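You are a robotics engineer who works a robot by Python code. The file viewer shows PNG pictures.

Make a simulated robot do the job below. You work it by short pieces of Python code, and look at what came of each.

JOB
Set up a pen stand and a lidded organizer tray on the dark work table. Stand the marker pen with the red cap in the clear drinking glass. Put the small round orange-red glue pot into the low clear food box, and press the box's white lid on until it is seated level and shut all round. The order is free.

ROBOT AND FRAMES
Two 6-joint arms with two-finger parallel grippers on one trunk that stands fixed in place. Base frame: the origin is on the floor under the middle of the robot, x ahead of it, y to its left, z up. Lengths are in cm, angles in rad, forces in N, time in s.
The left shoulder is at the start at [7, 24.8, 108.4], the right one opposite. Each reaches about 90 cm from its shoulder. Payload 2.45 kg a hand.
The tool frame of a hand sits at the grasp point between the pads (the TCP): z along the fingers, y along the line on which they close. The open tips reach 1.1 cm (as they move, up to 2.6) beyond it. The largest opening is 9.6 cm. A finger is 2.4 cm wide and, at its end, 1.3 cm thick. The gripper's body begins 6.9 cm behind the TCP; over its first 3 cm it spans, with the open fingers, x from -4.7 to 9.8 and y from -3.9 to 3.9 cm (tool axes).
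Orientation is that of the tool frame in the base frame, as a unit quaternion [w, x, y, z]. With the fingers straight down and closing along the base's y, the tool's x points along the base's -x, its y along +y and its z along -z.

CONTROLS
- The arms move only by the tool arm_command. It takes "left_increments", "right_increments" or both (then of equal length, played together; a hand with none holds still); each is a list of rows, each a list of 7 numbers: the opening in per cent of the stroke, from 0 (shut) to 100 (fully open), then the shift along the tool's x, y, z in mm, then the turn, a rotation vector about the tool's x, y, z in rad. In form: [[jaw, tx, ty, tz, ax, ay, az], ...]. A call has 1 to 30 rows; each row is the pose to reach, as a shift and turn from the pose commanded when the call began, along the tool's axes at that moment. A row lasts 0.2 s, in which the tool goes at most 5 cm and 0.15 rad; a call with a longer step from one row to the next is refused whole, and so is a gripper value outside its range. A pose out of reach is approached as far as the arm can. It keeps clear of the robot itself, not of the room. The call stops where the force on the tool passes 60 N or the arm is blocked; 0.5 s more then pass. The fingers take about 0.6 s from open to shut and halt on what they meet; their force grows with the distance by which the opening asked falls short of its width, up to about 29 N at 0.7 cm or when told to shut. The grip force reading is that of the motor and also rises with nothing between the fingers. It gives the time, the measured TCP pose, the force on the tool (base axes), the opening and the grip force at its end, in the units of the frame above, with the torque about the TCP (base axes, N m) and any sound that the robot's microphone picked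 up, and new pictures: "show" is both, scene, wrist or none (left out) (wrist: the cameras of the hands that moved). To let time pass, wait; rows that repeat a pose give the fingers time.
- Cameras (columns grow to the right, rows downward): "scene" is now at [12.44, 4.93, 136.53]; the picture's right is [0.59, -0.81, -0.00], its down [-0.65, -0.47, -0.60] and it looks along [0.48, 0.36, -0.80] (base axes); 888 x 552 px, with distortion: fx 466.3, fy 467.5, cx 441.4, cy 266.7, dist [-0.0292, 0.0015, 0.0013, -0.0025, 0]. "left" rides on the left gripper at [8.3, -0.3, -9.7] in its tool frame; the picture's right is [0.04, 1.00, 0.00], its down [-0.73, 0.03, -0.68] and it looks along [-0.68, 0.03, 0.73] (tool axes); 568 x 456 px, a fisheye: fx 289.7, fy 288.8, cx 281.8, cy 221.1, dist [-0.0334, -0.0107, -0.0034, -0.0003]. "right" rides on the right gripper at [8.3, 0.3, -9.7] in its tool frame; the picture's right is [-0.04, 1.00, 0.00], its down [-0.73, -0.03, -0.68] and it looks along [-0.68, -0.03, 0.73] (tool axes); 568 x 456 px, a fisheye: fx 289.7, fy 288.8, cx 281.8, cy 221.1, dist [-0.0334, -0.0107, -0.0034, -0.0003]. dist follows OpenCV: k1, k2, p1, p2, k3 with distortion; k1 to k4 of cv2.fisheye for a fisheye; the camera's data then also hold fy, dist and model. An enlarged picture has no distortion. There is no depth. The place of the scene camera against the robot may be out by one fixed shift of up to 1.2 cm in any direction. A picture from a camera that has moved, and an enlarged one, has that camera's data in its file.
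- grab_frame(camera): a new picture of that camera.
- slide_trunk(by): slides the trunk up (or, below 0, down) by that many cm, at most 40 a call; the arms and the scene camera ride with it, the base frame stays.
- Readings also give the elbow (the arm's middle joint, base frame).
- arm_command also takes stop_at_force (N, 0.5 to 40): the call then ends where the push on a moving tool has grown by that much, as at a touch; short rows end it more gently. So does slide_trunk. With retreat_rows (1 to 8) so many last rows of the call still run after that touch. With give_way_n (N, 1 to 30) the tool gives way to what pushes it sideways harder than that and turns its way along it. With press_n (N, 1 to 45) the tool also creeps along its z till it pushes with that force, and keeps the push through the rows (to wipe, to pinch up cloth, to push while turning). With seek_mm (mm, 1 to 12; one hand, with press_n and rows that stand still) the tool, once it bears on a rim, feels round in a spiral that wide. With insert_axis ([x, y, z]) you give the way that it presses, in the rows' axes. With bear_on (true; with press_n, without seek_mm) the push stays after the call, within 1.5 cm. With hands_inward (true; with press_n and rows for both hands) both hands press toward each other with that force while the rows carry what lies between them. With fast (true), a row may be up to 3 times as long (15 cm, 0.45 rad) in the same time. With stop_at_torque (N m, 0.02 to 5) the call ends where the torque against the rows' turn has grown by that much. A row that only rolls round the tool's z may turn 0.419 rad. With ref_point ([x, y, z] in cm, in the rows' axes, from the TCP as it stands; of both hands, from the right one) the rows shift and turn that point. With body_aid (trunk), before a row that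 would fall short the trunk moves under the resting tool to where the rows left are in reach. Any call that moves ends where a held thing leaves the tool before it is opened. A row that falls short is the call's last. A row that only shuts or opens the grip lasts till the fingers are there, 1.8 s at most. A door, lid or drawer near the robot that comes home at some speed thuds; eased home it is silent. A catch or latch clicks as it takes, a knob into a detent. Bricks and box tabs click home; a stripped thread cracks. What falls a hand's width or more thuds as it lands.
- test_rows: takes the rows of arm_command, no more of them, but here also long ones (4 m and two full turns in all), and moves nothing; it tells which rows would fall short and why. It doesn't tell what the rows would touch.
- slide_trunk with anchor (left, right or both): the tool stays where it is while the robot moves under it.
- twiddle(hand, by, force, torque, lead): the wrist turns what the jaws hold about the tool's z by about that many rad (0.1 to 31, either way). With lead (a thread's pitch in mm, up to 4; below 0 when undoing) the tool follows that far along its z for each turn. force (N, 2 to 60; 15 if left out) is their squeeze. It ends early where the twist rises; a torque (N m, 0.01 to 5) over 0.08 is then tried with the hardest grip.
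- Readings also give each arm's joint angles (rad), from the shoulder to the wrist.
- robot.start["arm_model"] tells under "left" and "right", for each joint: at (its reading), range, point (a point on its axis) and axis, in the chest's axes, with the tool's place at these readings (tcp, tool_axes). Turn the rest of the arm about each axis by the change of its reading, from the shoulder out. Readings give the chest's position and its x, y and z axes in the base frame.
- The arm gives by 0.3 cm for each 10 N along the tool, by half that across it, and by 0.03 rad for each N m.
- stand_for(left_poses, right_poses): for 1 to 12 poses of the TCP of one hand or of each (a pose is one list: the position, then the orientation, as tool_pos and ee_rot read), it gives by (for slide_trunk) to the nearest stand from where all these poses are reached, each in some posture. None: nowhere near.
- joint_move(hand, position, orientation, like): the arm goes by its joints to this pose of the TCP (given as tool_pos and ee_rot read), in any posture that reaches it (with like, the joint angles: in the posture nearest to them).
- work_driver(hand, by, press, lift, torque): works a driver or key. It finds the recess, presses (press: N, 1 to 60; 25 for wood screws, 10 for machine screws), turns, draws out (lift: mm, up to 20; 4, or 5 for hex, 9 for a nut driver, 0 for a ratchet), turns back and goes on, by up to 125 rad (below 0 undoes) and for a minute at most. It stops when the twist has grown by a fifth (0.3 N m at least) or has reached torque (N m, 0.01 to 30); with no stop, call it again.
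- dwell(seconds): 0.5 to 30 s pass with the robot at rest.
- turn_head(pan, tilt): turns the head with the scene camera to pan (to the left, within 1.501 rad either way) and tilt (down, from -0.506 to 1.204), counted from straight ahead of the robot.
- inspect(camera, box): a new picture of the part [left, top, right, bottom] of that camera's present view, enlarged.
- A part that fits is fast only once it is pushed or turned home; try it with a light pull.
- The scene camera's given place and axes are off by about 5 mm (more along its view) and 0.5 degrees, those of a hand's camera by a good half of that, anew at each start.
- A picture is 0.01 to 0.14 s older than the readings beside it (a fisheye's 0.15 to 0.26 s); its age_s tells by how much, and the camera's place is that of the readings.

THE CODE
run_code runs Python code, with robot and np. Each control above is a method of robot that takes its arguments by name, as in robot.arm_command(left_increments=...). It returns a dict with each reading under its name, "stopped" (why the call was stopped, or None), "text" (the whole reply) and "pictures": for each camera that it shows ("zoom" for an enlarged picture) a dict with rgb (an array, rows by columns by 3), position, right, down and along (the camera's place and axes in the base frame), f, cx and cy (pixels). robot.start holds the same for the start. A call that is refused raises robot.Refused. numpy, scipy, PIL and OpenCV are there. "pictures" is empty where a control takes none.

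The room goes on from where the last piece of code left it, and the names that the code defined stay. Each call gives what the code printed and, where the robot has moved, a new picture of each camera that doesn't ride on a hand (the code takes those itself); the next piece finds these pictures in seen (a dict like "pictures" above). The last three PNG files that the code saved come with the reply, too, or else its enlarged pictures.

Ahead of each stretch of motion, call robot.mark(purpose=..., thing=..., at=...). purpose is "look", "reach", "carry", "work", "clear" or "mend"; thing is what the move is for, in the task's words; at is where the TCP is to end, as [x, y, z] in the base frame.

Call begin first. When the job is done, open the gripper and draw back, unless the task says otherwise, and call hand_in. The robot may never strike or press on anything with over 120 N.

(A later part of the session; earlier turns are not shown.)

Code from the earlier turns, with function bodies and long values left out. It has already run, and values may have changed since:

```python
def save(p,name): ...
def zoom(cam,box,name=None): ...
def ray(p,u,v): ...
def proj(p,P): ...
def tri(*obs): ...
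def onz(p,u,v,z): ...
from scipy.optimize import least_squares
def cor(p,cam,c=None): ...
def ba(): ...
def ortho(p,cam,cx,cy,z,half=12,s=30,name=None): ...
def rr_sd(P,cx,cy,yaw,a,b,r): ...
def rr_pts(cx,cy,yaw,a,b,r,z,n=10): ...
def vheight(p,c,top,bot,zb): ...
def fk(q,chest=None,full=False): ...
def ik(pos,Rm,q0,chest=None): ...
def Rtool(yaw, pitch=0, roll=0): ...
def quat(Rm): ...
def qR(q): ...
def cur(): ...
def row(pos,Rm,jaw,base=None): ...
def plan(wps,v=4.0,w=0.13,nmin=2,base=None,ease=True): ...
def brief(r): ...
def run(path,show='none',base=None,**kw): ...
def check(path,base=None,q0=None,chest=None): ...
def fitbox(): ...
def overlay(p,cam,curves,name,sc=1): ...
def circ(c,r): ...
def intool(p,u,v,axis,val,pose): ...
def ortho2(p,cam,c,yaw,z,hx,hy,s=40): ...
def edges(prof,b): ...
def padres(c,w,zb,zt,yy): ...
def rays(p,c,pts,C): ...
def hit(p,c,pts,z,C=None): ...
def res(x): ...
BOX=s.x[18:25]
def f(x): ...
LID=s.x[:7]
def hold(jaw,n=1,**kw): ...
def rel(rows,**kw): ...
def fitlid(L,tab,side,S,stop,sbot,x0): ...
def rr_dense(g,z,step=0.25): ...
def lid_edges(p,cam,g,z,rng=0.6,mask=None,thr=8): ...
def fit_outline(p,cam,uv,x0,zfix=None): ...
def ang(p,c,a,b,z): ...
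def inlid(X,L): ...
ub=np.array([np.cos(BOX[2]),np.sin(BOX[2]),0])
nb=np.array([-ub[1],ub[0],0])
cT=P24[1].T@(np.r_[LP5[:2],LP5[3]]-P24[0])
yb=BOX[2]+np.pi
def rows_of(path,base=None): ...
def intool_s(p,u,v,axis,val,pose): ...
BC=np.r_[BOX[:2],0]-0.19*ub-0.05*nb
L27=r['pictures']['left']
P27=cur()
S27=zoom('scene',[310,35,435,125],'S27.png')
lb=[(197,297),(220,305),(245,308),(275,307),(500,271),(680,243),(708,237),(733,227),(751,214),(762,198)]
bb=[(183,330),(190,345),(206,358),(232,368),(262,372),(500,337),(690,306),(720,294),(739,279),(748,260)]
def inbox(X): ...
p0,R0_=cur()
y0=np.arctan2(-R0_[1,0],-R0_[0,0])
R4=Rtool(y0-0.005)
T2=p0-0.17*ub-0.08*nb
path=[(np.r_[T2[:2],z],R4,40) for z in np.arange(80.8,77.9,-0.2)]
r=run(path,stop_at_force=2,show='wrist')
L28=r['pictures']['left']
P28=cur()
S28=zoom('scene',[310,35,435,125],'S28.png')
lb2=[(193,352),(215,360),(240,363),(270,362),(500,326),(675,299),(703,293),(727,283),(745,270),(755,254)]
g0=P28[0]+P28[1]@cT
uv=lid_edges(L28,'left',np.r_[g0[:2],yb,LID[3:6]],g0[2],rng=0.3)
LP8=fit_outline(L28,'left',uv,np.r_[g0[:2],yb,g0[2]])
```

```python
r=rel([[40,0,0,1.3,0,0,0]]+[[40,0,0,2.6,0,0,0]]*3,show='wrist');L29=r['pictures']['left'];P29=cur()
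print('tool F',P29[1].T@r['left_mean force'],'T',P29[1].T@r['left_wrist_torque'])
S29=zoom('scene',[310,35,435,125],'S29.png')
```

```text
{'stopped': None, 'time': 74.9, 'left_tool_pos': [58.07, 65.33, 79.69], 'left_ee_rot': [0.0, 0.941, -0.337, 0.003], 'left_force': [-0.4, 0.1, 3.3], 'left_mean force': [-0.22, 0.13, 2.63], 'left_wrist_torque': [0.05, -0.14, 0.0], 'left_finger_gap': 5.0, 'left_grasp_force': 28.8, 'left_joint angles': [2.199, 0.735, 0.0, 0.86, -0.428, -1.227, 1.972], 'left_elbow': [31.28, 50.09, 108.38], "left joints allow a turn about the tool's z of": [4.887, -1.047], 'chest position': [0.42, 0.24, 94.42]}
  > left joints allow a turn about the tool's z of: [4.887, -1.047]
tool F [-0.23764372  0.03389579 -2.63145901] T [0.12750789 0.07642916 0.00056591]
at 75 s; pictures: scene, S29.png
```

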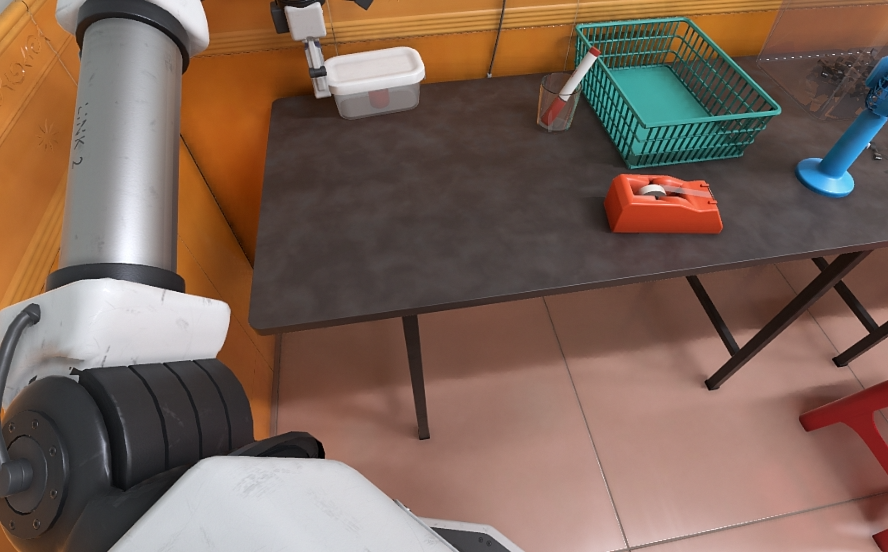

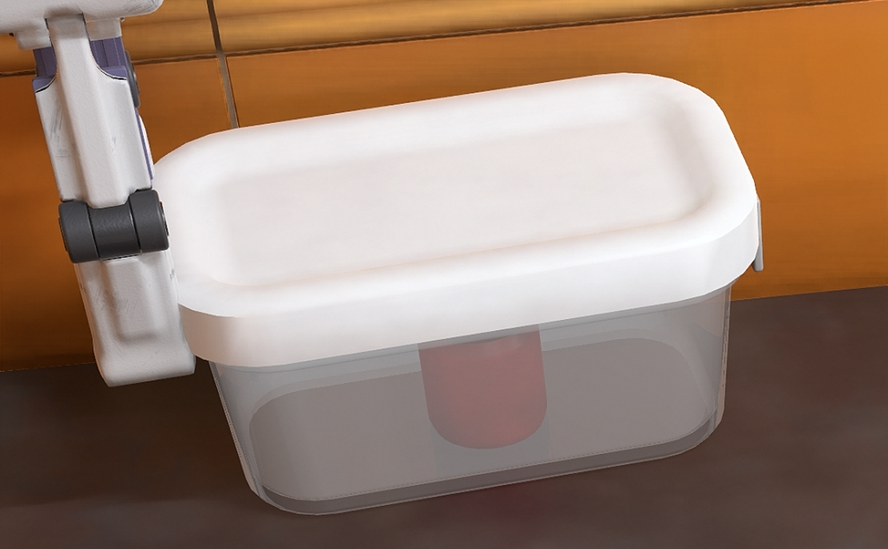

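```python
r=rel([[40,0.25*k,-0.75*k,0,0,0,0] for k in(1,2,3,4,4,4)],show='wrist');L30=r['pictures']['left'];P30=cur()
print('tool F',P30[1].T@r['left_mean force'],'T',P30[1].T@r['left_wrist_torque'],inbox(P30[0]+P30[1]@[8.93,-0.05,0.5]))
S30=zoom('scene',[310,35,435,125],'S30.png')
```

```text
{'stopped': None, 'time': 76.2, 'left_tool_pos': [58.45, 65.56, 79.4], 'left_ee_rot': [0.001, 0.942, -0.337, 0.0], 'left_force': [0.0, -0.9, -0.2], 'left_mean force': [0.35, -0.32, -0.32], 'left_wrist_torque': [0.03, 0.03, 0.0], 'left_finger_gap': 5.0, 'left_grasp_force': 29.0, 'left_joint angles': [2.175, 0.73, 0.0, 0.827, -0.408, -1.243, 1.957], 'left_elbow': [31.88, 49.92, 107.83], "left joints allow a turn about the tool's z of": [4.887, -1.047], 'chest position': [0.45, 0.27, 94.41]}
  > left joints allow a turn about the tool's z of: [4.887, -1.047]
tool F [0.47334138 0.02477026 0.320366  ] T [ 4.16275199e-03 -4.22216250e-02 -7.66683917e-05] [-0.12  0.28]
at 76 s; pictures: scene, S30.png
```

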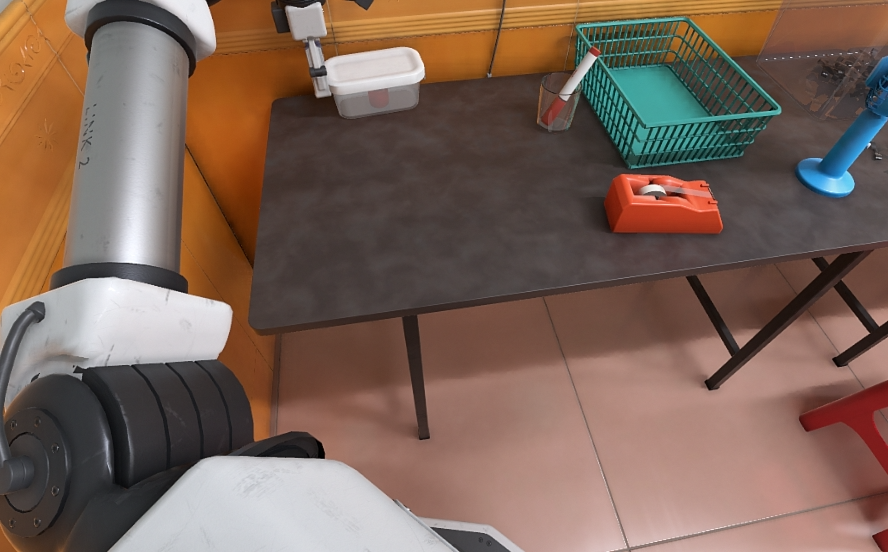

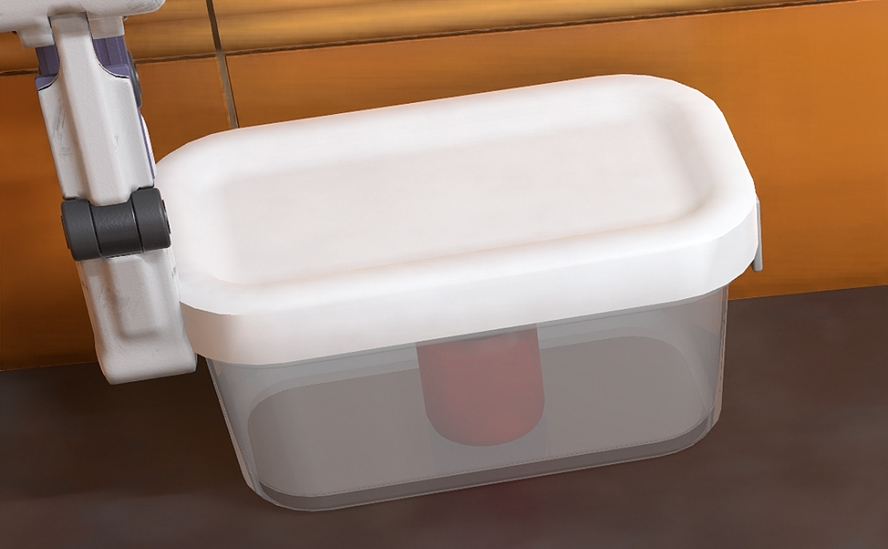

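```python
r=rel([[40,0,0.3,2*k,0,0,0] for k in range(1,9)],stop_at_force=4,show='wrist');L31=r['pictures']['left'];P31=cur();save(L31,'L31.png')
print('tool F',P31[1].T@r['left_force'],'T',P31[1].T@r['left_wrist_torque'],inbox(P31[0]+P31[1]@[8.93,-0.05,0.5]))
S31=zoom('scene',[310,35,435,125],'S31.png')
```

```text
{'stopped': "stopped in row 7 (left hand): the force on the tool changed by as much as was asked; the commanded pose now lies on the row's line, as far along as the tool got", 'time': 78.0, 'left_tool_pos': [58.19, 65.47, 78.76], 'left_ee_rot': [0.001, 0.942, -0.336, 0.0], 'left_force': [0.2, 0.2, 1.2], 'left_wrist_torque': [0.01, 0.0, 0.01], 'left_finger_gap': 5.0, 'left_grasp_force': 29.3, 'left_joint angles': [2.173, 0.733, 0.0, 0.843, -0.41, -1.225, 1.962], 'left_elbow': [31.69, 50.23, 107.58], "left joints allow a turn about the tool's z of": [4.887, -1.047], 'chest position': [0.45, 0.26, 94.41]}
  > left joints allow a turn about the tool's z of: [4.887, -1.047]
  > stopped in row 7 (left hand): the force on the tool changed by as much as was asked; the commanded pose now lies on the row's line, as far along as the tool got
tool F [ 0.02908781 -0.27916454 -1.20050867] T [ 0.00774939 -0.00630975 -0.0100067 ] [-0.27  0.06]
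at 78 s; pictures: scene, L31.png, S31.png
```

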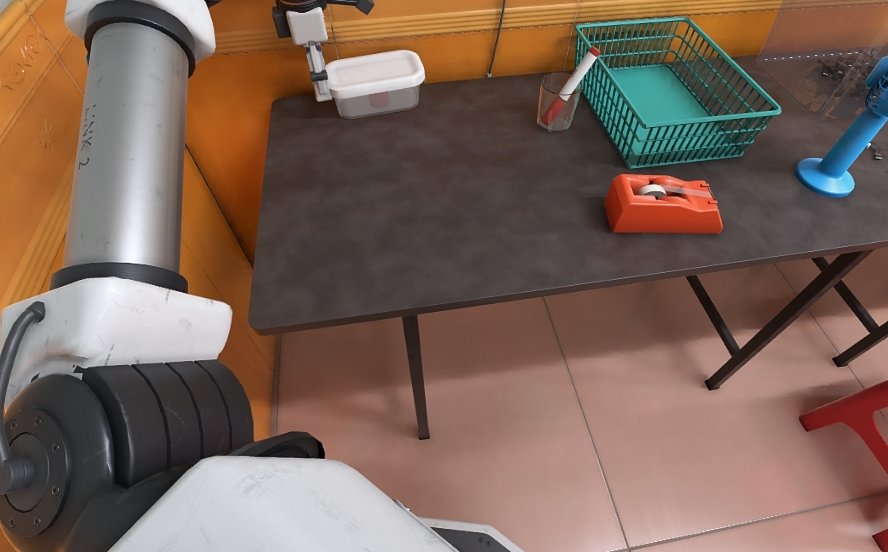

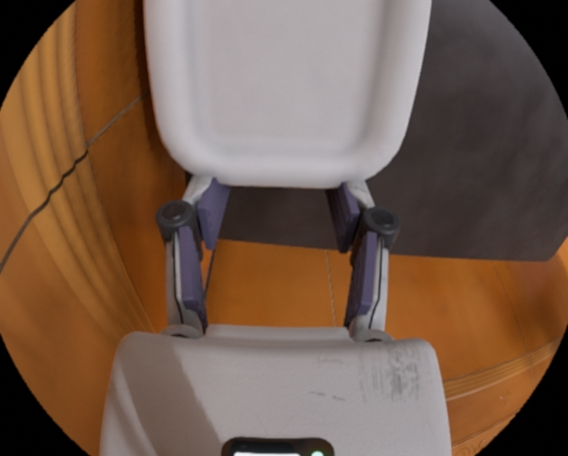

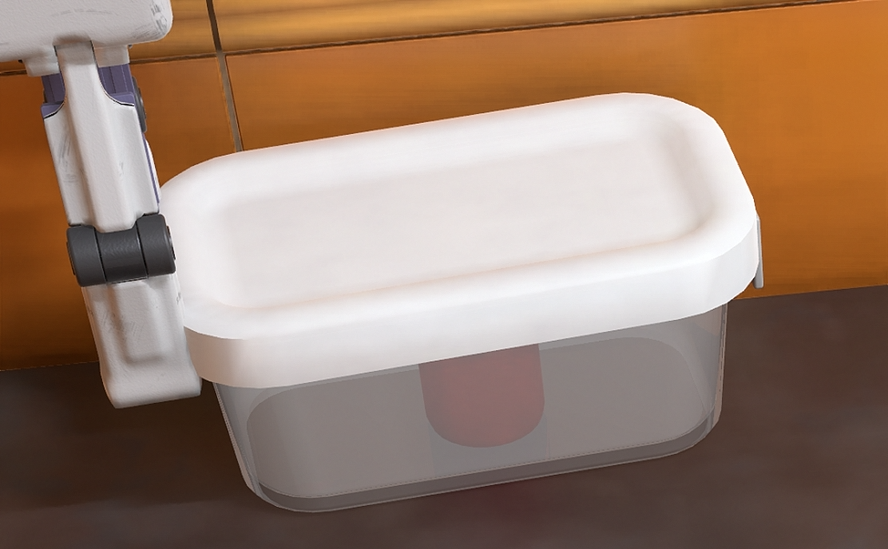

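```python
p0,R0_=cur();y0=np.arctan2(-R0_[1,0],-R0_[0,0]);R4=Rtool(y0)
PC=BC-0.12*ub+0.12*nb
robot.mark(purpose='clear',thing='white lid',at=list(p0-0.6*ub+[0,0,3.6]))
path=[(p0,R0_,62),(p0-0.5*ub+[0,0,0.8],R4,62),(p0-0.6*ub+[0,0,2.4],R4,62),(p0-0.2*ub+[0,0,3.7],R4,60)]
r=run(path)
robot.mark(purpose='reach',thing='middle of the white lid',at=list(np.r_[PC[:2],81.5]))
path=plan([(np.r_[(PC-3*ub)[:2],82.6],R4,10),(np.r_[PC[:2],81.7],R4,0)],v=2.2);path+=path[-1:]
t=robot.test_rows(left_increments=rows_of(path+[(np.r_[PC[:2],79],R4,0)]))['text'];print(len(path),t)
assert t.startswith('every')
r=run(path,show='wrist');L32=r['pictures']['left'];P32=cur()
uv=lid_edges(L32,'left',np.r_[PC[:2],y0,LID[3:6]],78.3,rng=0.5,mask=lambda u,v:v<320 and abs(u-278)>80)
LP9=fit_outline(L32,'left',uv,np.r_[PC[:2],y0,78.3]);print(inbox(LP9),inbox(P32[0]))
overlay(L32,'left',[rr_dense(np.r_[LP9[:3],LID[3:6]],LP9[3])[0]],'L32o.png',2)
S32=zoom('scene',[310,35,435,125],'S32.png')
```

```text
{'stopped': None, 'time': 79.7, 'left_tool_pos': [58.07, 65.54, 82.36], 'left_ee_rot': [0.0, 0.942, -0.337, 0.003], 'left_force': [0.0, 0.6, 0.4], 'left_wrist_torque': [-0.01, 0.0, -0.01], 'left_finger_gap': 5.67, 'left_grasp_force': 0.0, 'left_joint angles': [2.231, 0.73, 0.0, 0.826, -0.433, -1.288, 1.963], 'left_elbow': [31.13, 49.69, 109.19], "left joints allow a turn about the tool's z of": [4.887, -1.047], 'chest position': [0.45, 0.28, 94.41]}
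  > left joints allow a turn about the tool's z of: [4.887, -1.047]
8 every row is in reach
{'stopped': None, 'time': 82.3, 'left_tool_pos': [65.48, 60.0, 81.62], 'left_ee_rot': [-0.004, 0.942, -0.337, -0.003], 'left_force': [0.7, 0.2, -1.0], 'left_wrist_torque': [0.02, 0.0, -0.01], 'left_finger_gap': 0.0, 'left_grasp_force': 23.6, 'left_joint angles': [1.958, 0.55, 0.0, 0.463, -0.208, -1.44, 1.965], 'left_elbow': [37.82, 44.53, 103.72], "left joints allow a turn about the tool's z of": [4.887, -1.047], 'chest position': [0.48, 0.24, 94.41]}
  > left joints allow a turn about the tool's z of: [4.887, -1.047]
[65.271 59.949  2.453 78.35 ] 92 0.007 1.0
[-0.22  0.22] [-0.09  0.39]
at 82 s; pictures: scene, L32o.png, S32.png
```

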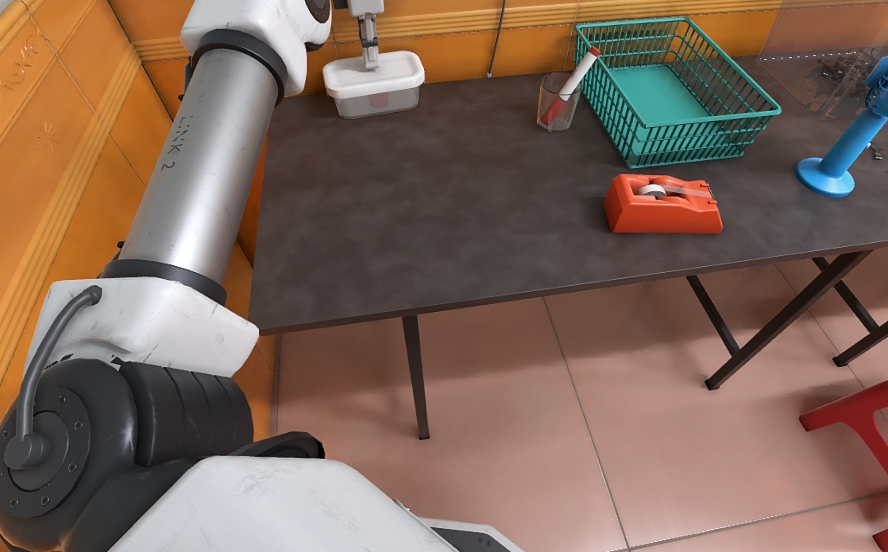

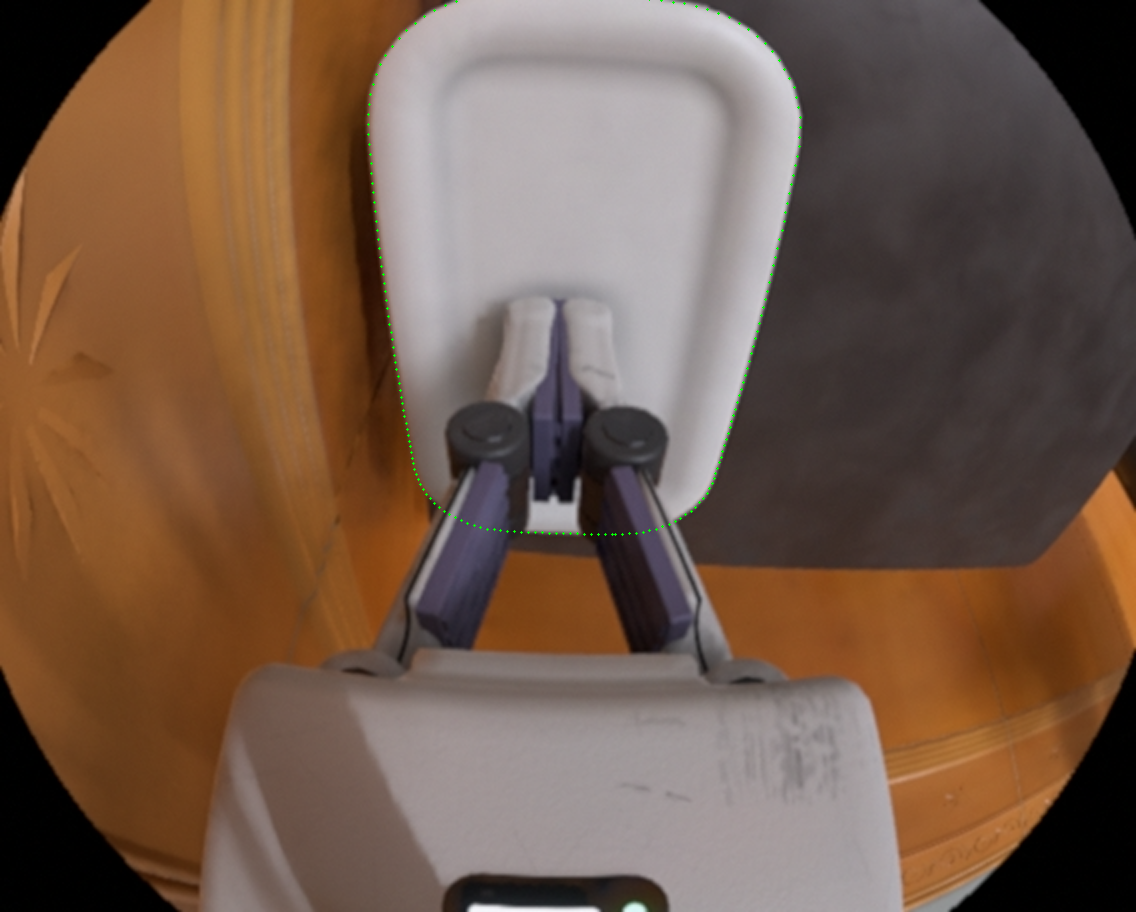

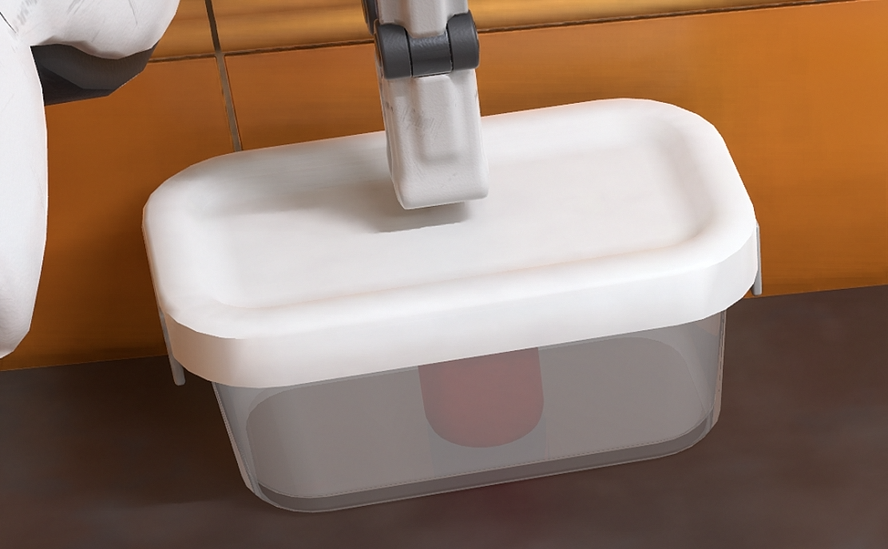

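```python
robot.mark(purpose='work',thing='press the white lid home',at=list(np.r_[LP9[:2],80.2]))
r=rel([[0,-1,1.5,4*k,0,0,0] for k in range(1,6)],stop_at_force=3);zc=cur()[0][2]
r=hold(0,10,press_n=35,show='wrist');L33=r['pictures']['left'];P33=cur();print(zc-P33[0][2])
S33=zoom('scene',[310,35,435,125],'S33.png')
```

```text
{'stopped': "stopped in row 4 (left hand): the force on the tool changed by as much as was asked; the commanded pose now lies on the row's line, as far along as the tool got", 'time': 83.5, 'left_tool_pos': [65.24, 59.84, 81.0], 'left_ee_rot': [-0.003, 0.942, -0.337, -0.002], 'left_force': [-0.4, 0.3, 1.3], 'left_wrist_torque': [-0.03, 0.01, -0.01], 'left_finger_gap': 0.0, 'left_grasp_force': 22.9, 'left_joint angles': [1.99, 0.555, 0.0, 0.543, -0.225, -1.388, 1.979], 'left_elbow': [37.29, 44.57, 104.43], "left joints allow a turn about the tool's z of": [4.887, -1.047], 'chest position': [0.47, 0.23, 94.41]}
  > left joints allow a turn about the tool's z of: [4.887, -1.047]
  > stopped in row 4 (left hand): the force on the tool changed by as much as was asked; the commanded pose now lies on the row's line, as far along as the tool got
{'stopped': None, 'time': 85.7, 'left_tool_pos': [65.22, 59.76, 80.82], 'left_ee_rot': [-0.009, 0.941, -0.338, 0.003], 'left_force': [0.6, 3.4, 34.9], 'left_mean force': [1.18, 2.38, 27.53], 'left_wrist_torque': [0.11, -0.04, 0.0], 'left_finger_gap': 0.0, 'left_grasp_force': 23.3, 'left_joint angles': [1.976, 0.557, 0.0, 0.536, -0.218, -1.372, 1.976], 'left_elbow': [37.49, 44.62, 104.15], "left joints allow a turn about the tool's z of": [4.887, -0.873], 'chest position': [0.08, -0.13, 94.31]}
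  > left joints allow a turn about the tool's z of: [4.887, -0.873]
  > heard: snap
0.18000000000000682
at 86 s; pictures: scene, S33.png
```

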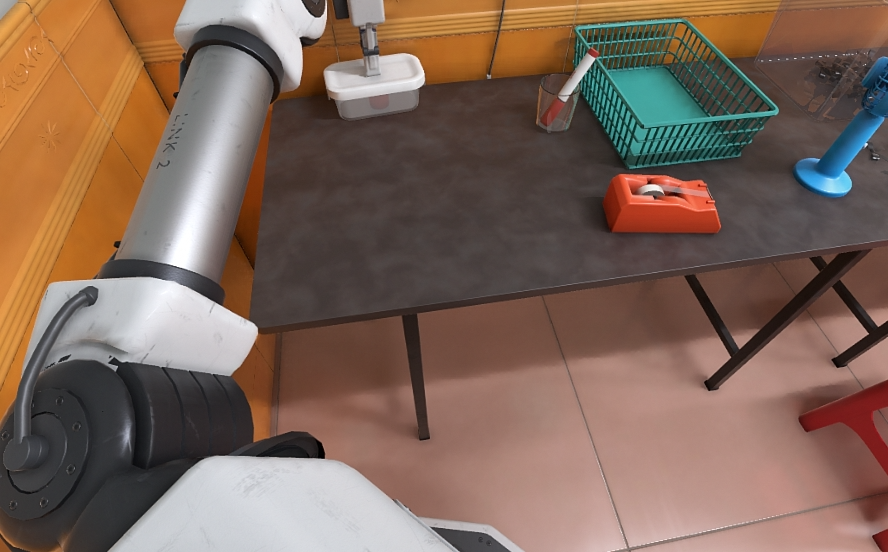

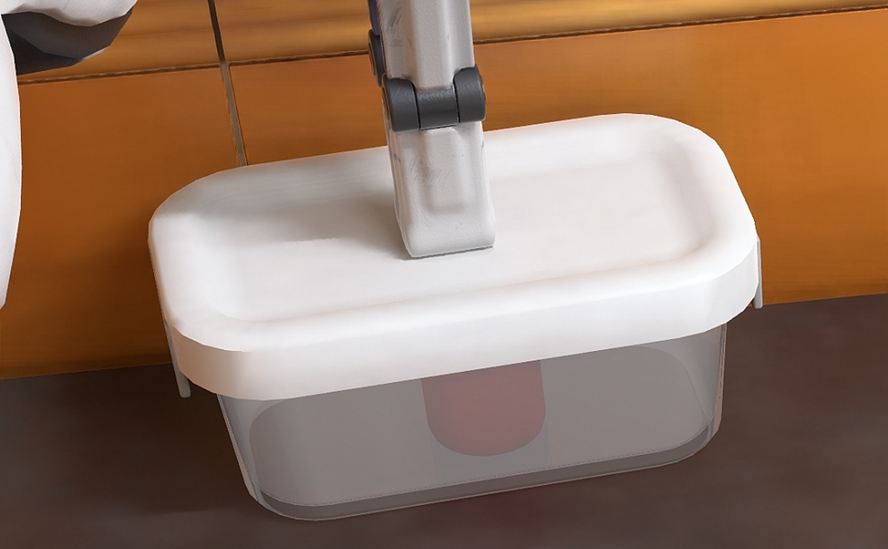

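```python
el=-np.array([np.cos(LP9[2]),np.sin(LP9[2]),0]);R5=Rtool(LP9[2]);LC=np.r_[LP9[:2],0]-0.08*nb
TG=LC-9.25*el;TG[2]=78.6
robot.mark(purpose='reach',thing='end flap of the white lid, for a light pull',at=list(TG))
p0,R0_=cur()
path=plan([(p0+[0,0,1.8],R5,0),(np.r_[(LC-6*el)[:2],83.2],R5,55),(np.r_[(LC-9.6*el)[:2],82.4],R5,66)],v=2.2);path+=path[-1:]
r=run(path,show='wrist');L34=r['pictures']['left'];P34=cur()
uv=lid_edges(L34,'left',np.r_[LP9[:3],LID[3:6]],78.2,rng=0.5)
LP10=fit_outline(L34,'left',uv,LP9);print(inbox(LP10),inbox(P34[0]))
overlay(L34,'left',[rr_dense(np.r_[LP10[:3],LID[3:6]],LP10[3])[0]],'L34o.png',2)
S34=zoom('scene',[310,35,435,125],'S34.png')
```

```text
{'stopped': None, 'time': 87.9, 'left_tool_pos': [57.75, 65.96, 80.96], 'left_ee_rot': [0.006, 0.942, -0.336, -0.001], 'left_force': [2.2, -2.0, 8.6], 'left_wrist_torque': [0.03, -0.23, -0.04], 'left_finger_gap': 6.33, 'left_grasp_force': 2.8, 'left_joint angles': [2.197, 0.738, 0.0, 0.81, -0.419, -1.286, 1.948], 'left_elbow': [31.28, 49.84, 108.3], "left joints allow a turn about the tool's z of": [4.887, -1.047], 'chest position': [0.38, 0.05, 94.33]}
  > left joints allow a turn about the tool's z of: [4.887, -1.047]
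[64.045 61.364  2.418 78.039] 37 0.009 0.92
[-2.06  0.54] [-9.85  0.16]
at 88 s; pictures: scene, L34o.png, S34.png
```

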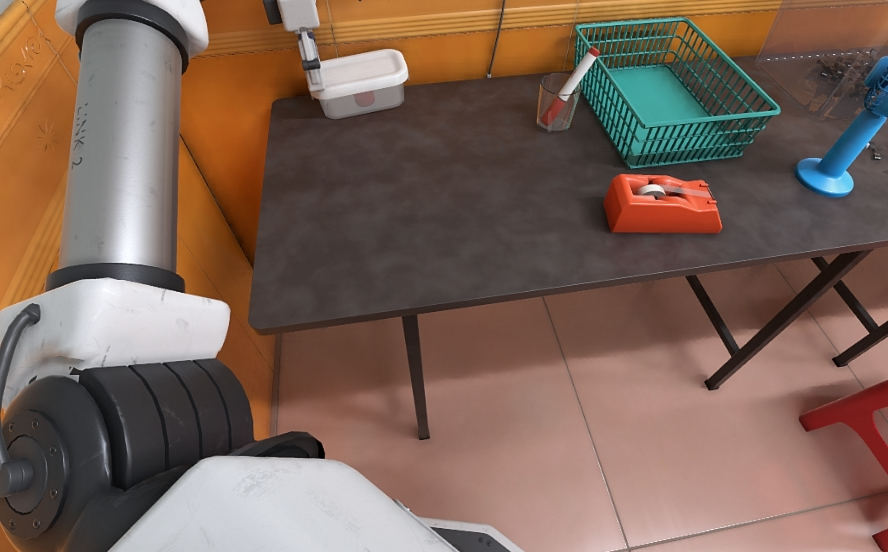

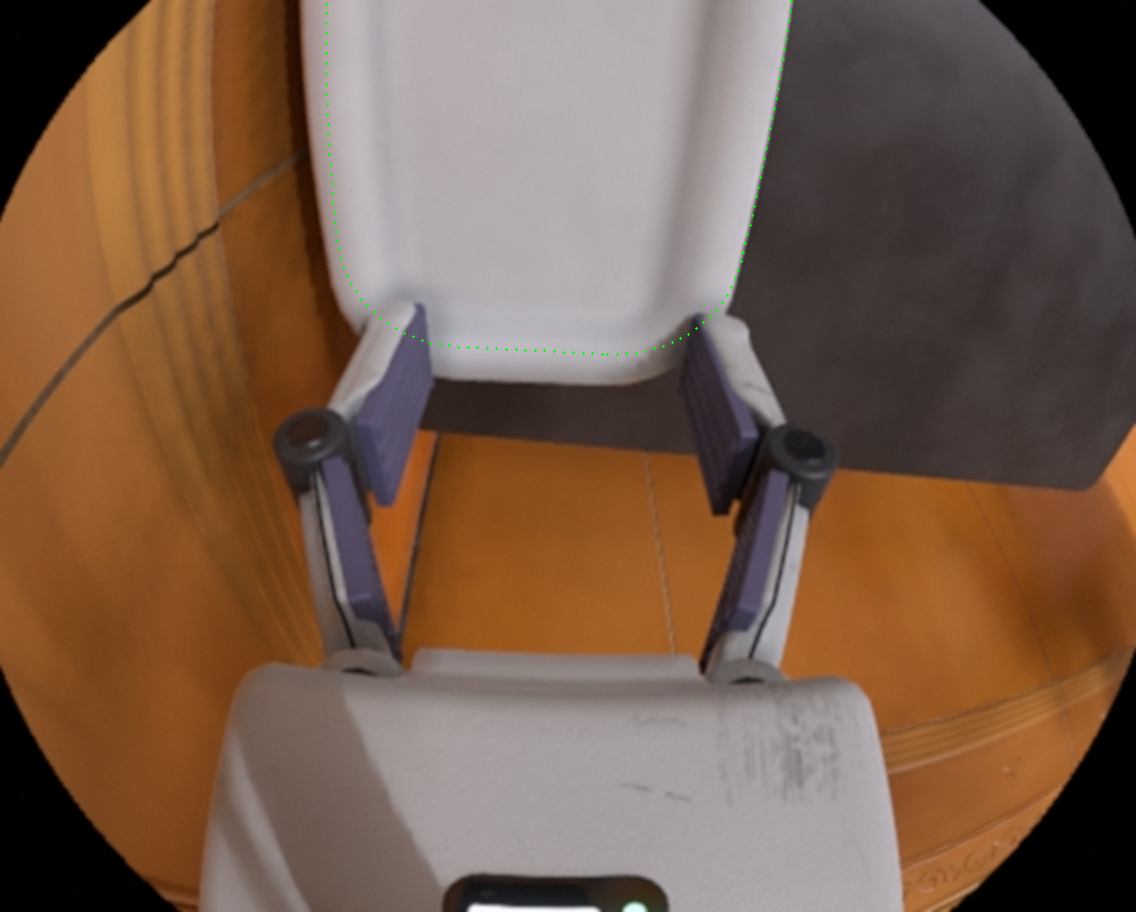

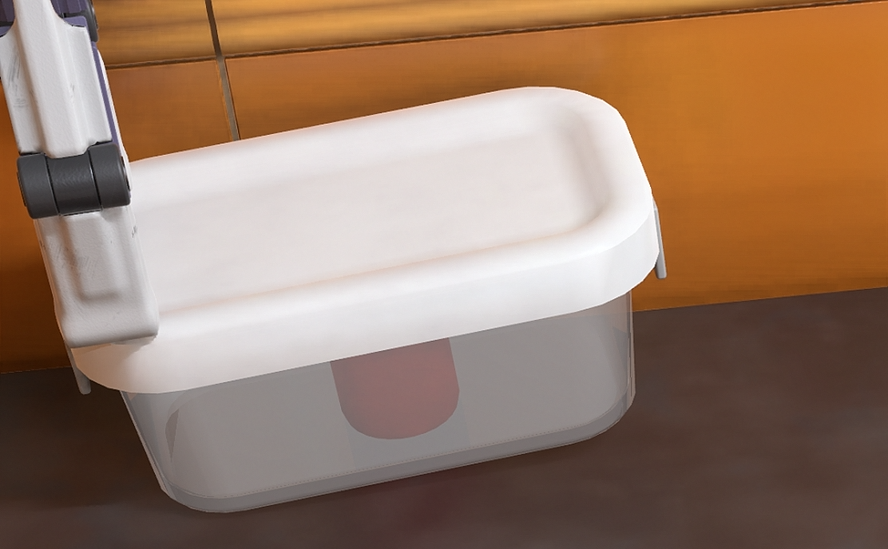

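```python
robot.mark(purpose='mend',thing='food box',at=list(cur()[0]+[0,0,1.6]))
r=rel([[66,0,0,-z,0,0,0] for z in(2,4,6,8,11,15,20,20,20)],show='wrist');L35=r['pictures']['left'];P35=cur()
g=np.r_[(BC-2.7*ub+0.9*nb)[:2],2.45]
uv=lid_edges(L35,'left',np.r_[g,LID[3:6]],78.2,rng=0.8)
LP10=fit_outline(L35,'left',uv,np.r_[g,78.2]);print(inbox(LP10),inbox(P35[0]))
overlay(L35,'left',[rr_dense(np.r_[LP10[:3],LID[3:6]],LP10[3])[0]],'L35o.png',2)
S35=zoom('scene',[295,35,420,125],'S35.png')
```

```text
{'stopped': None, 'time': 90.5, 'left_tool_pos': [57.97, 66.08, 82.66], 'left_ee_rot': [0.009, 0.942, -0.335, -0.007], 'left_force': [-0.4, 0.3, -0.2], 'left_mean force': [0.07, -0.13, 0.05], 'left_wrist_torque': [0.03, -0.02, 0.0], 'left_finger_gap': 6.26, 'left_grasp_force': 0.1, 'left_joint angles': [2.192, 0.723, 0.0, 0.752, -0.405, -1.349, 1.939], 'left_elbow': [31.77, 49.6, 108.39], "left joints allow a turn about the tool's z of": [4.887, -1.047], 'chest position': [0.56, 0.08, 94.36]}
  > left joints allow a turn about the tool's z of: [4.887, -1.047]
[63.645 62.197  2.445 78.085] 107 0.012 0.95
[-2.9   0.94] [-9.75  0.39]
at 90 s; pictures: scene, L35o.png, S35.png
```

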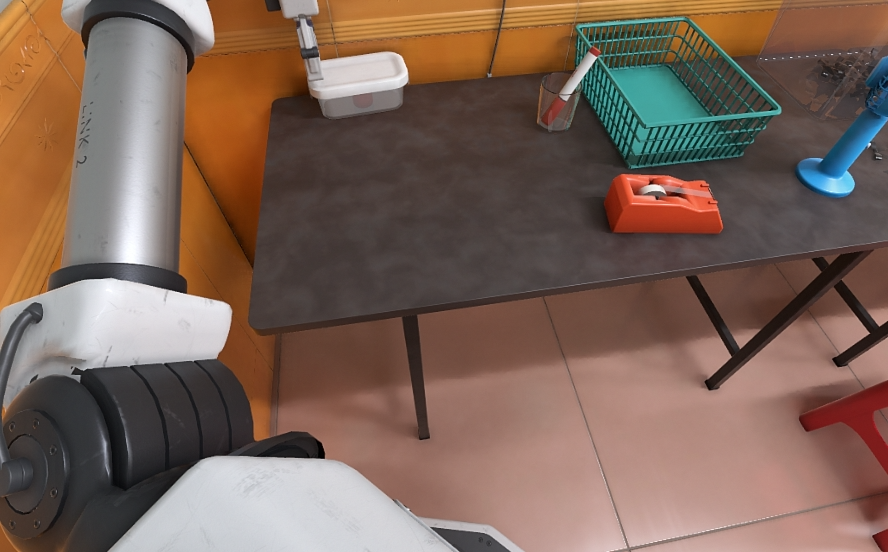

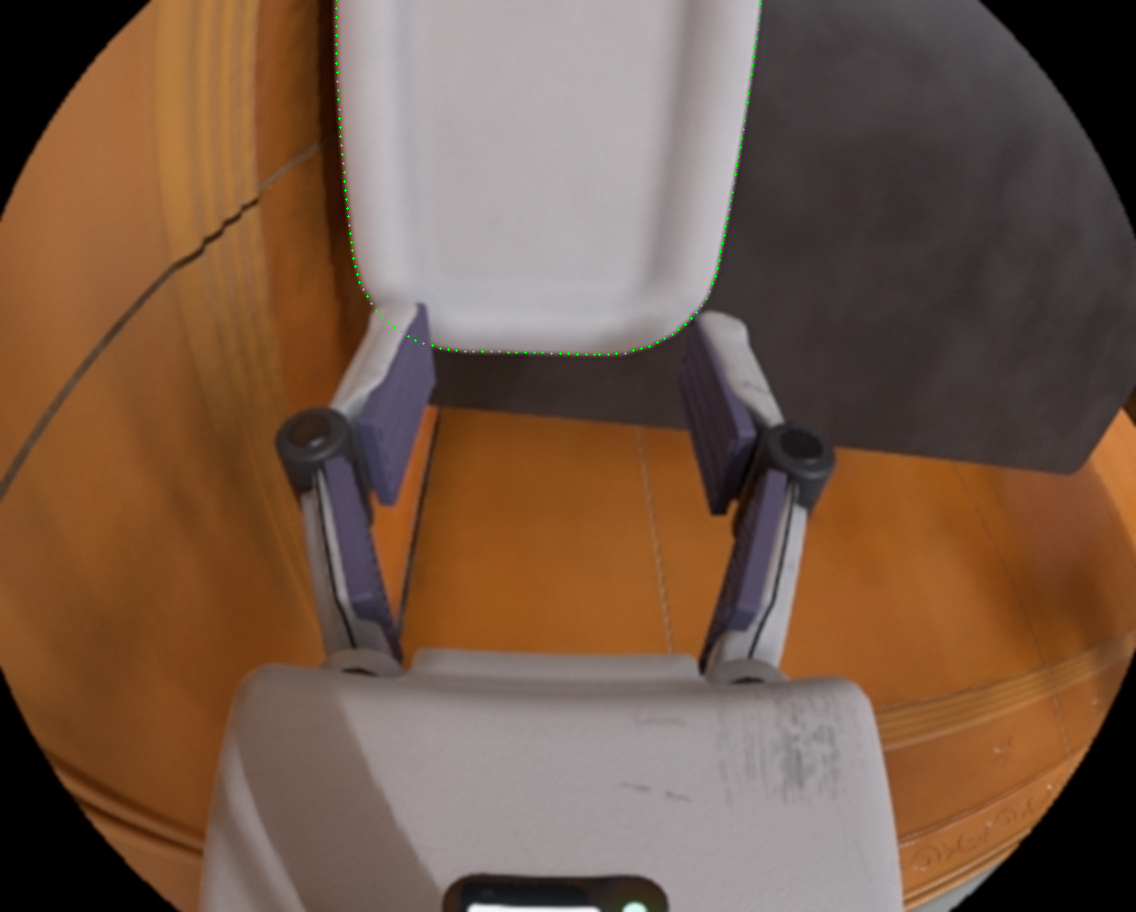

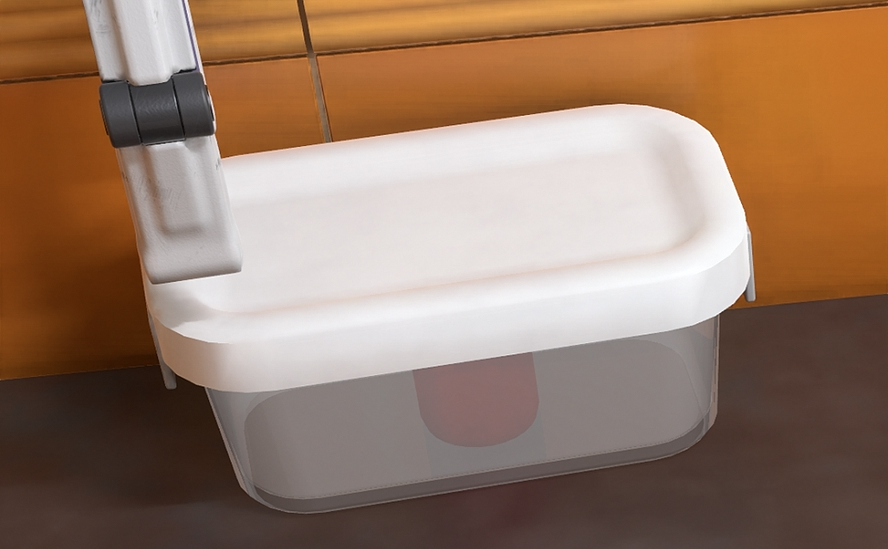

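```python
el=-np.array([np.cos(LP10[2]),np.sin(LP10[2]),0]);R5=Rtool(LP10[2]);LC=np.r_[LP10[:2],0]
TG=LC-9.2*el;TG[2]=78.65
robot.mark(purpose='reach',thing='end flap of the white lid, for a light pull',at=list(TG))
r=run(plan([(np.r_[(LC-9.4*el)[:2],81.9],R5,68)],v=2))
r=run(plan([(np.r_[(LC-9.3*el)[:2],78.65],R5,68)],v=0.5,ease=False)+[(np.r_[(LC-9.3*el)[:2],78.65],R5,68)],stop_at_force=3,show='wrist');L36=r['pictures']['left'];P36=cur()
uv=lid_edges(L36,'left',np.r_[LP10[:3],LID[3:6]],78.15,rng=0.5)
LP11=fit_outline(L36,'left',uv,LP10);print(inbox(LP11),P36[1].T@(LP11[[0,1,3]]-P36[0]))
save(L36,'L36.png')
S36=zoom('scene',[285,35,420,125],'S36.png')
```

```text
{'stopped': None, 'time': 91.6, 'left_tool_pos': [56.55, 68.23, 81.84], 'left_ee_rot': [0.002, 0.939, -0.344, 0.001], 'left_force': [0.5, -0.1, -0.2], 'left_wrist_torque': [0.04, -0.01, 0.01], 'left_finger_gap': 6.52, 'left_grasp_force': 0.0, 'left_joint angles': [2.218, 0.775, 0.0, 0.778, -0.449, -1.309, 1.899], 'left_elbow': [30.55, 51.09, 108.13], "left joints allow a turn about the tool's z of": [4.887, -1.047], 'chest position': [0.54, 0.09, 94.36]}
  > left joints allow a turn about the tool's z of: [4.887, -1.047]
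{'stopped': None, 'time': 93.5, 'left_tool_pos': [56.32, 68.16, 78.6], 'left_ee_rot': [-0.002, 0.94, -0.34, 0.002], 'left_force': [0.1, 0.5, 0.7], 'left_wrist_torque': [0.0, -0.03, -0.01], 'left_finger_gap': 6.52, 'left_grasp_force': 0.1, 'left_joint angles': [2.194, 0.789, 0.0, 0.84, -0.454, -1.223, 1.922], 'left_elbow': [30.08, 51.29, 106.99], "left joints allow a turn about the tool's z of": [4.887, -1.047], 'chest position': [0.55, 0.09, 94.36]}
  > left joints allow a turn about the tool's z of: [4.887, -1.047]
[63.614 62.05   2.445 78.262] 92 0.013 1.0
[-2.83  0.81] [9.51365936 0.03218708 0.36086305]
at 94 s; pictures: scene, L36.png, S36.png
```

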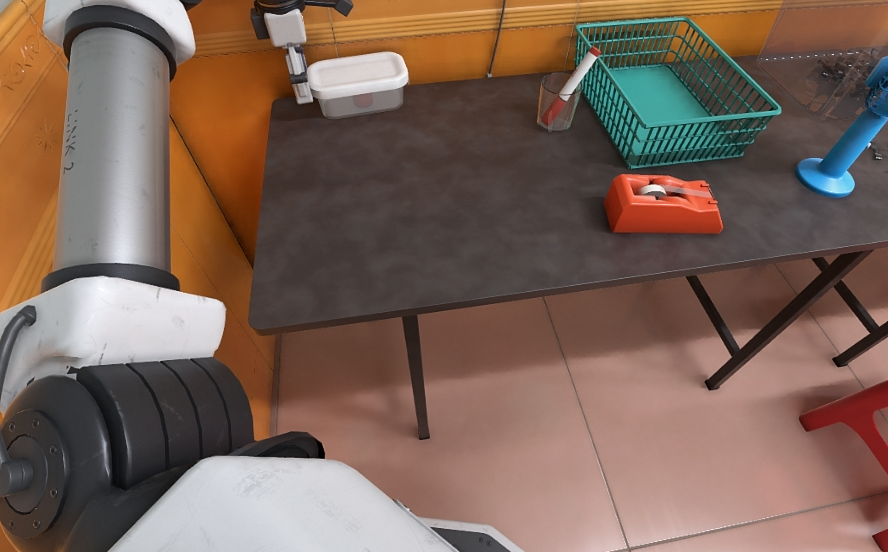

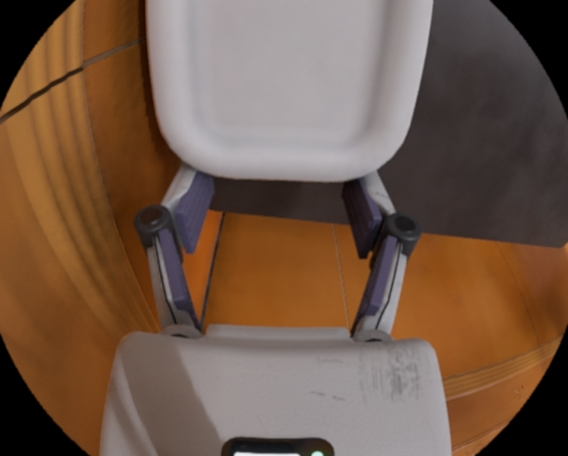

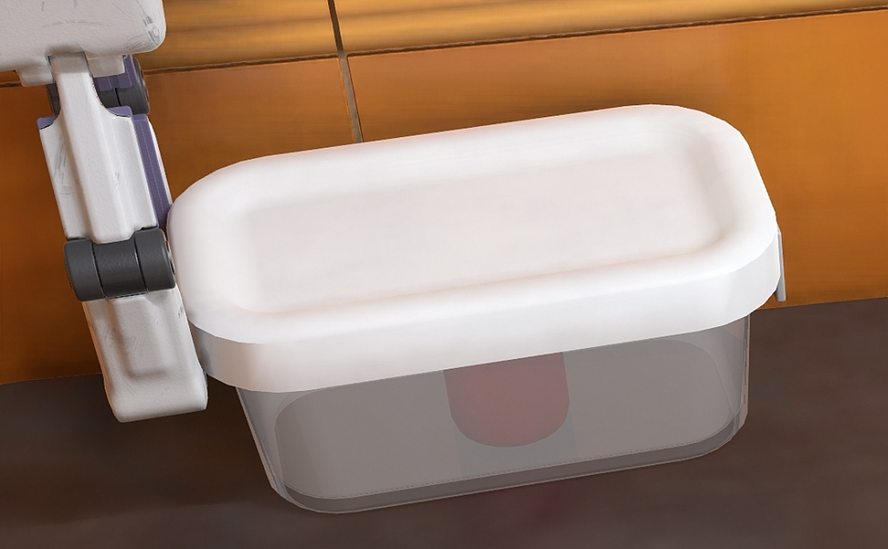

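```python
r=rel([[58,4.5,0.3,0,0,0,0],[58,4.5,0.3,0,0,0,0],[40,4.5,0.3,0,0,0,0]])
assert r['left_grasp_force']>20 and r['left_finger_gap']>4.7
ZG=cur()[0].copy()
robot.mark(purpose='work',thing='light pull on the white lid',at=list(ZG+[0,0,0.7]))
r=rel([[40,0,0,-z,0,0,0] for z in(2,4.5,7,7,7)],show='wrist');L37=r['pictures']['left'];P37=cur();save(L37,'L37.png')
S37=zoom('scene',[285,35,420,125],'S37.png')
```

```text
{'stopped': None, 'time': 94.5, 'left_tool_pos': [56.53, 67.8, 78.68], 'left_ee_rot': [-0.001, 0.94, -0.34, 0.001], 'left_force': [0.9, 0.1, 2.0], 'left_mean force': [0.26, 0.01, 1.07], 'left_wrist_torque': [0.02, -0.02, 0.04], 'left_finger_gap': 5.01, 'left_grasp_force': 29.0, 'left_joint angles': [2.189, 0.782, 0.0, 0.838, -0.447, -1.225, 1.925], 'left_elbow': [30.24, 50.98, 107.5], "left joints allow a turn about the tool's z of": [4.887, -1.047], 'chest position': [0.54, 0.07, 94.37]}
  > left joints allow a turn about the tool's z of: [4.887, -1.047]
{'stopped': None, 'time': 95.6, 'left_tool_pos': [56.75, 67.95, 79.37], 'left_ee_rot': [-0.002, 0.941, -0.339, 0.0], 'left_force': [0.1, 0.1, -0.5], 'left_mean force': [0.01, -0.43, -1.72], 'left_wrist_torque': [0.05, 0.07, -0.02], 'left_finger_gap': 5.01, 'left_grasp_force': 29.0, 'left_joint angles': [2.192, 0.777, 0.0, 0.824, -0.445, -1.244, 1.923], 'left_elbow': [30.85, 51.46, 107.39], "left joints allow a turn about the tool's z of": [4.887, -1.047], 'chest position': [0.56, 0.1, 94.36]}
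  > left joints allow a turn about the tool's z of: [4.887, -1.047]
at 96 s; pictures: scene, L37.png, S37.png
```

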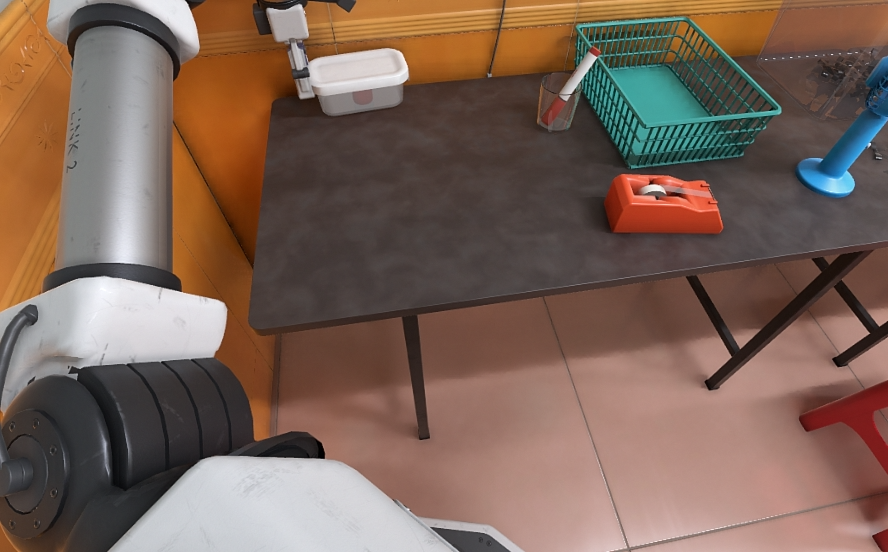

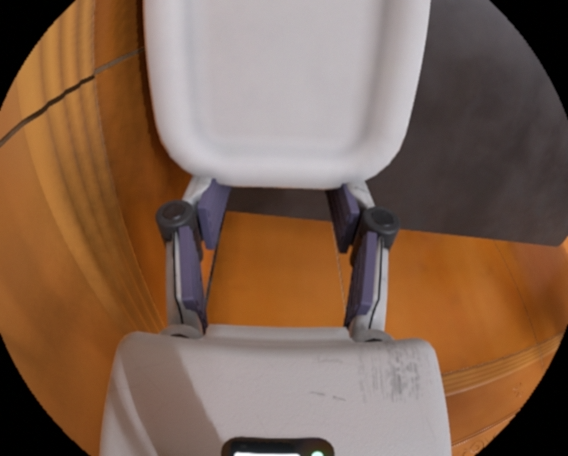

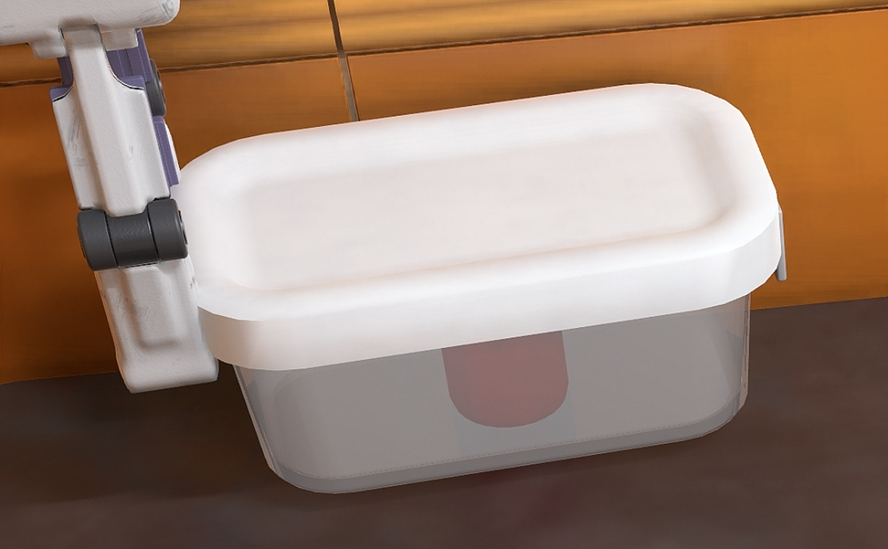

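```python
p0,R0_=cur();T5=p0+2.8*ub-0.95*nb
robot.mark(purpose='carry',thing='closed food box back to its place',at=list(T5-[0,0,0.7]))
r=run(plan([(T5-[0,0,0.1],R0_,40)],v=1.0))
r=rel([[40,0,0,z,0,0,0] for z in(2,4,6,8,10)],stop_at_force=3)
S38=zoom('scene',[300,35,435,125],'S38.png')
```

```text
{'stopped': None, 'time': 97.1, 'left_tool_pos': [58.2, 65.28, 79.13], 'left_ee_rot': [-0.002, 0.941, -0.339, 0.0], 'left_force': [0.3, -0.7, -1.3], 'left_wrist_torque': [0.09, 0.1, -0.01], 'left_finger_gap': 5.01, 'left_grasp_force': 29.0, 'left_joint angles': [2.19, 0.733, 0.0, 0.862, -0.428, -1.218, 1.969], 'left_elbow': [31.39, 50.11, 108.36], "left joints allow a turn about the tool's z of": [4.887, -1.047], 'chest position': [0.56, 0.1, 94.36]}
  > left joints allow a turn about the tool's z of: [4.887, -1.047]
{'stopped': "stopped in row 5 (left hand): the force on the tool changed by as much as was asked; the commanded pose now lies on the row's line, as far along as the tool got", 'time': 98.7, 'left_tool_pos': [58.12, 65.35, 78.61], 'left_ee_rot': [-0.001, 0.94, -0.34, 0.001], 'left_force': [-0.7, -0.3, -0.6], 'left_wrist_torque': [0.03, -0.04, 0.04], 'left_finger_gap': 5.01, 'left_grasp_force': 29.3, 'left_joint angles': [2.185, 0.737, 0.0, 0.869, -0.424, -1.206, 1.969], 'left_elbow': [31.4, 50.12, 107.91], "left joints allow a turn about the tool's z of": [4.887, -1.047], 'chest position': [0.56, 0.08, 94.36]}
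  > left joints allow a turn about the tool's z of: [4.887, -1.047]
  > stopped in row 5 (left hand): the force on the tool changed by as much as was asked; the commanded pose now lies on the row's line, as far along as the tool got
at 99 s; pictures: scene, S38.png
```

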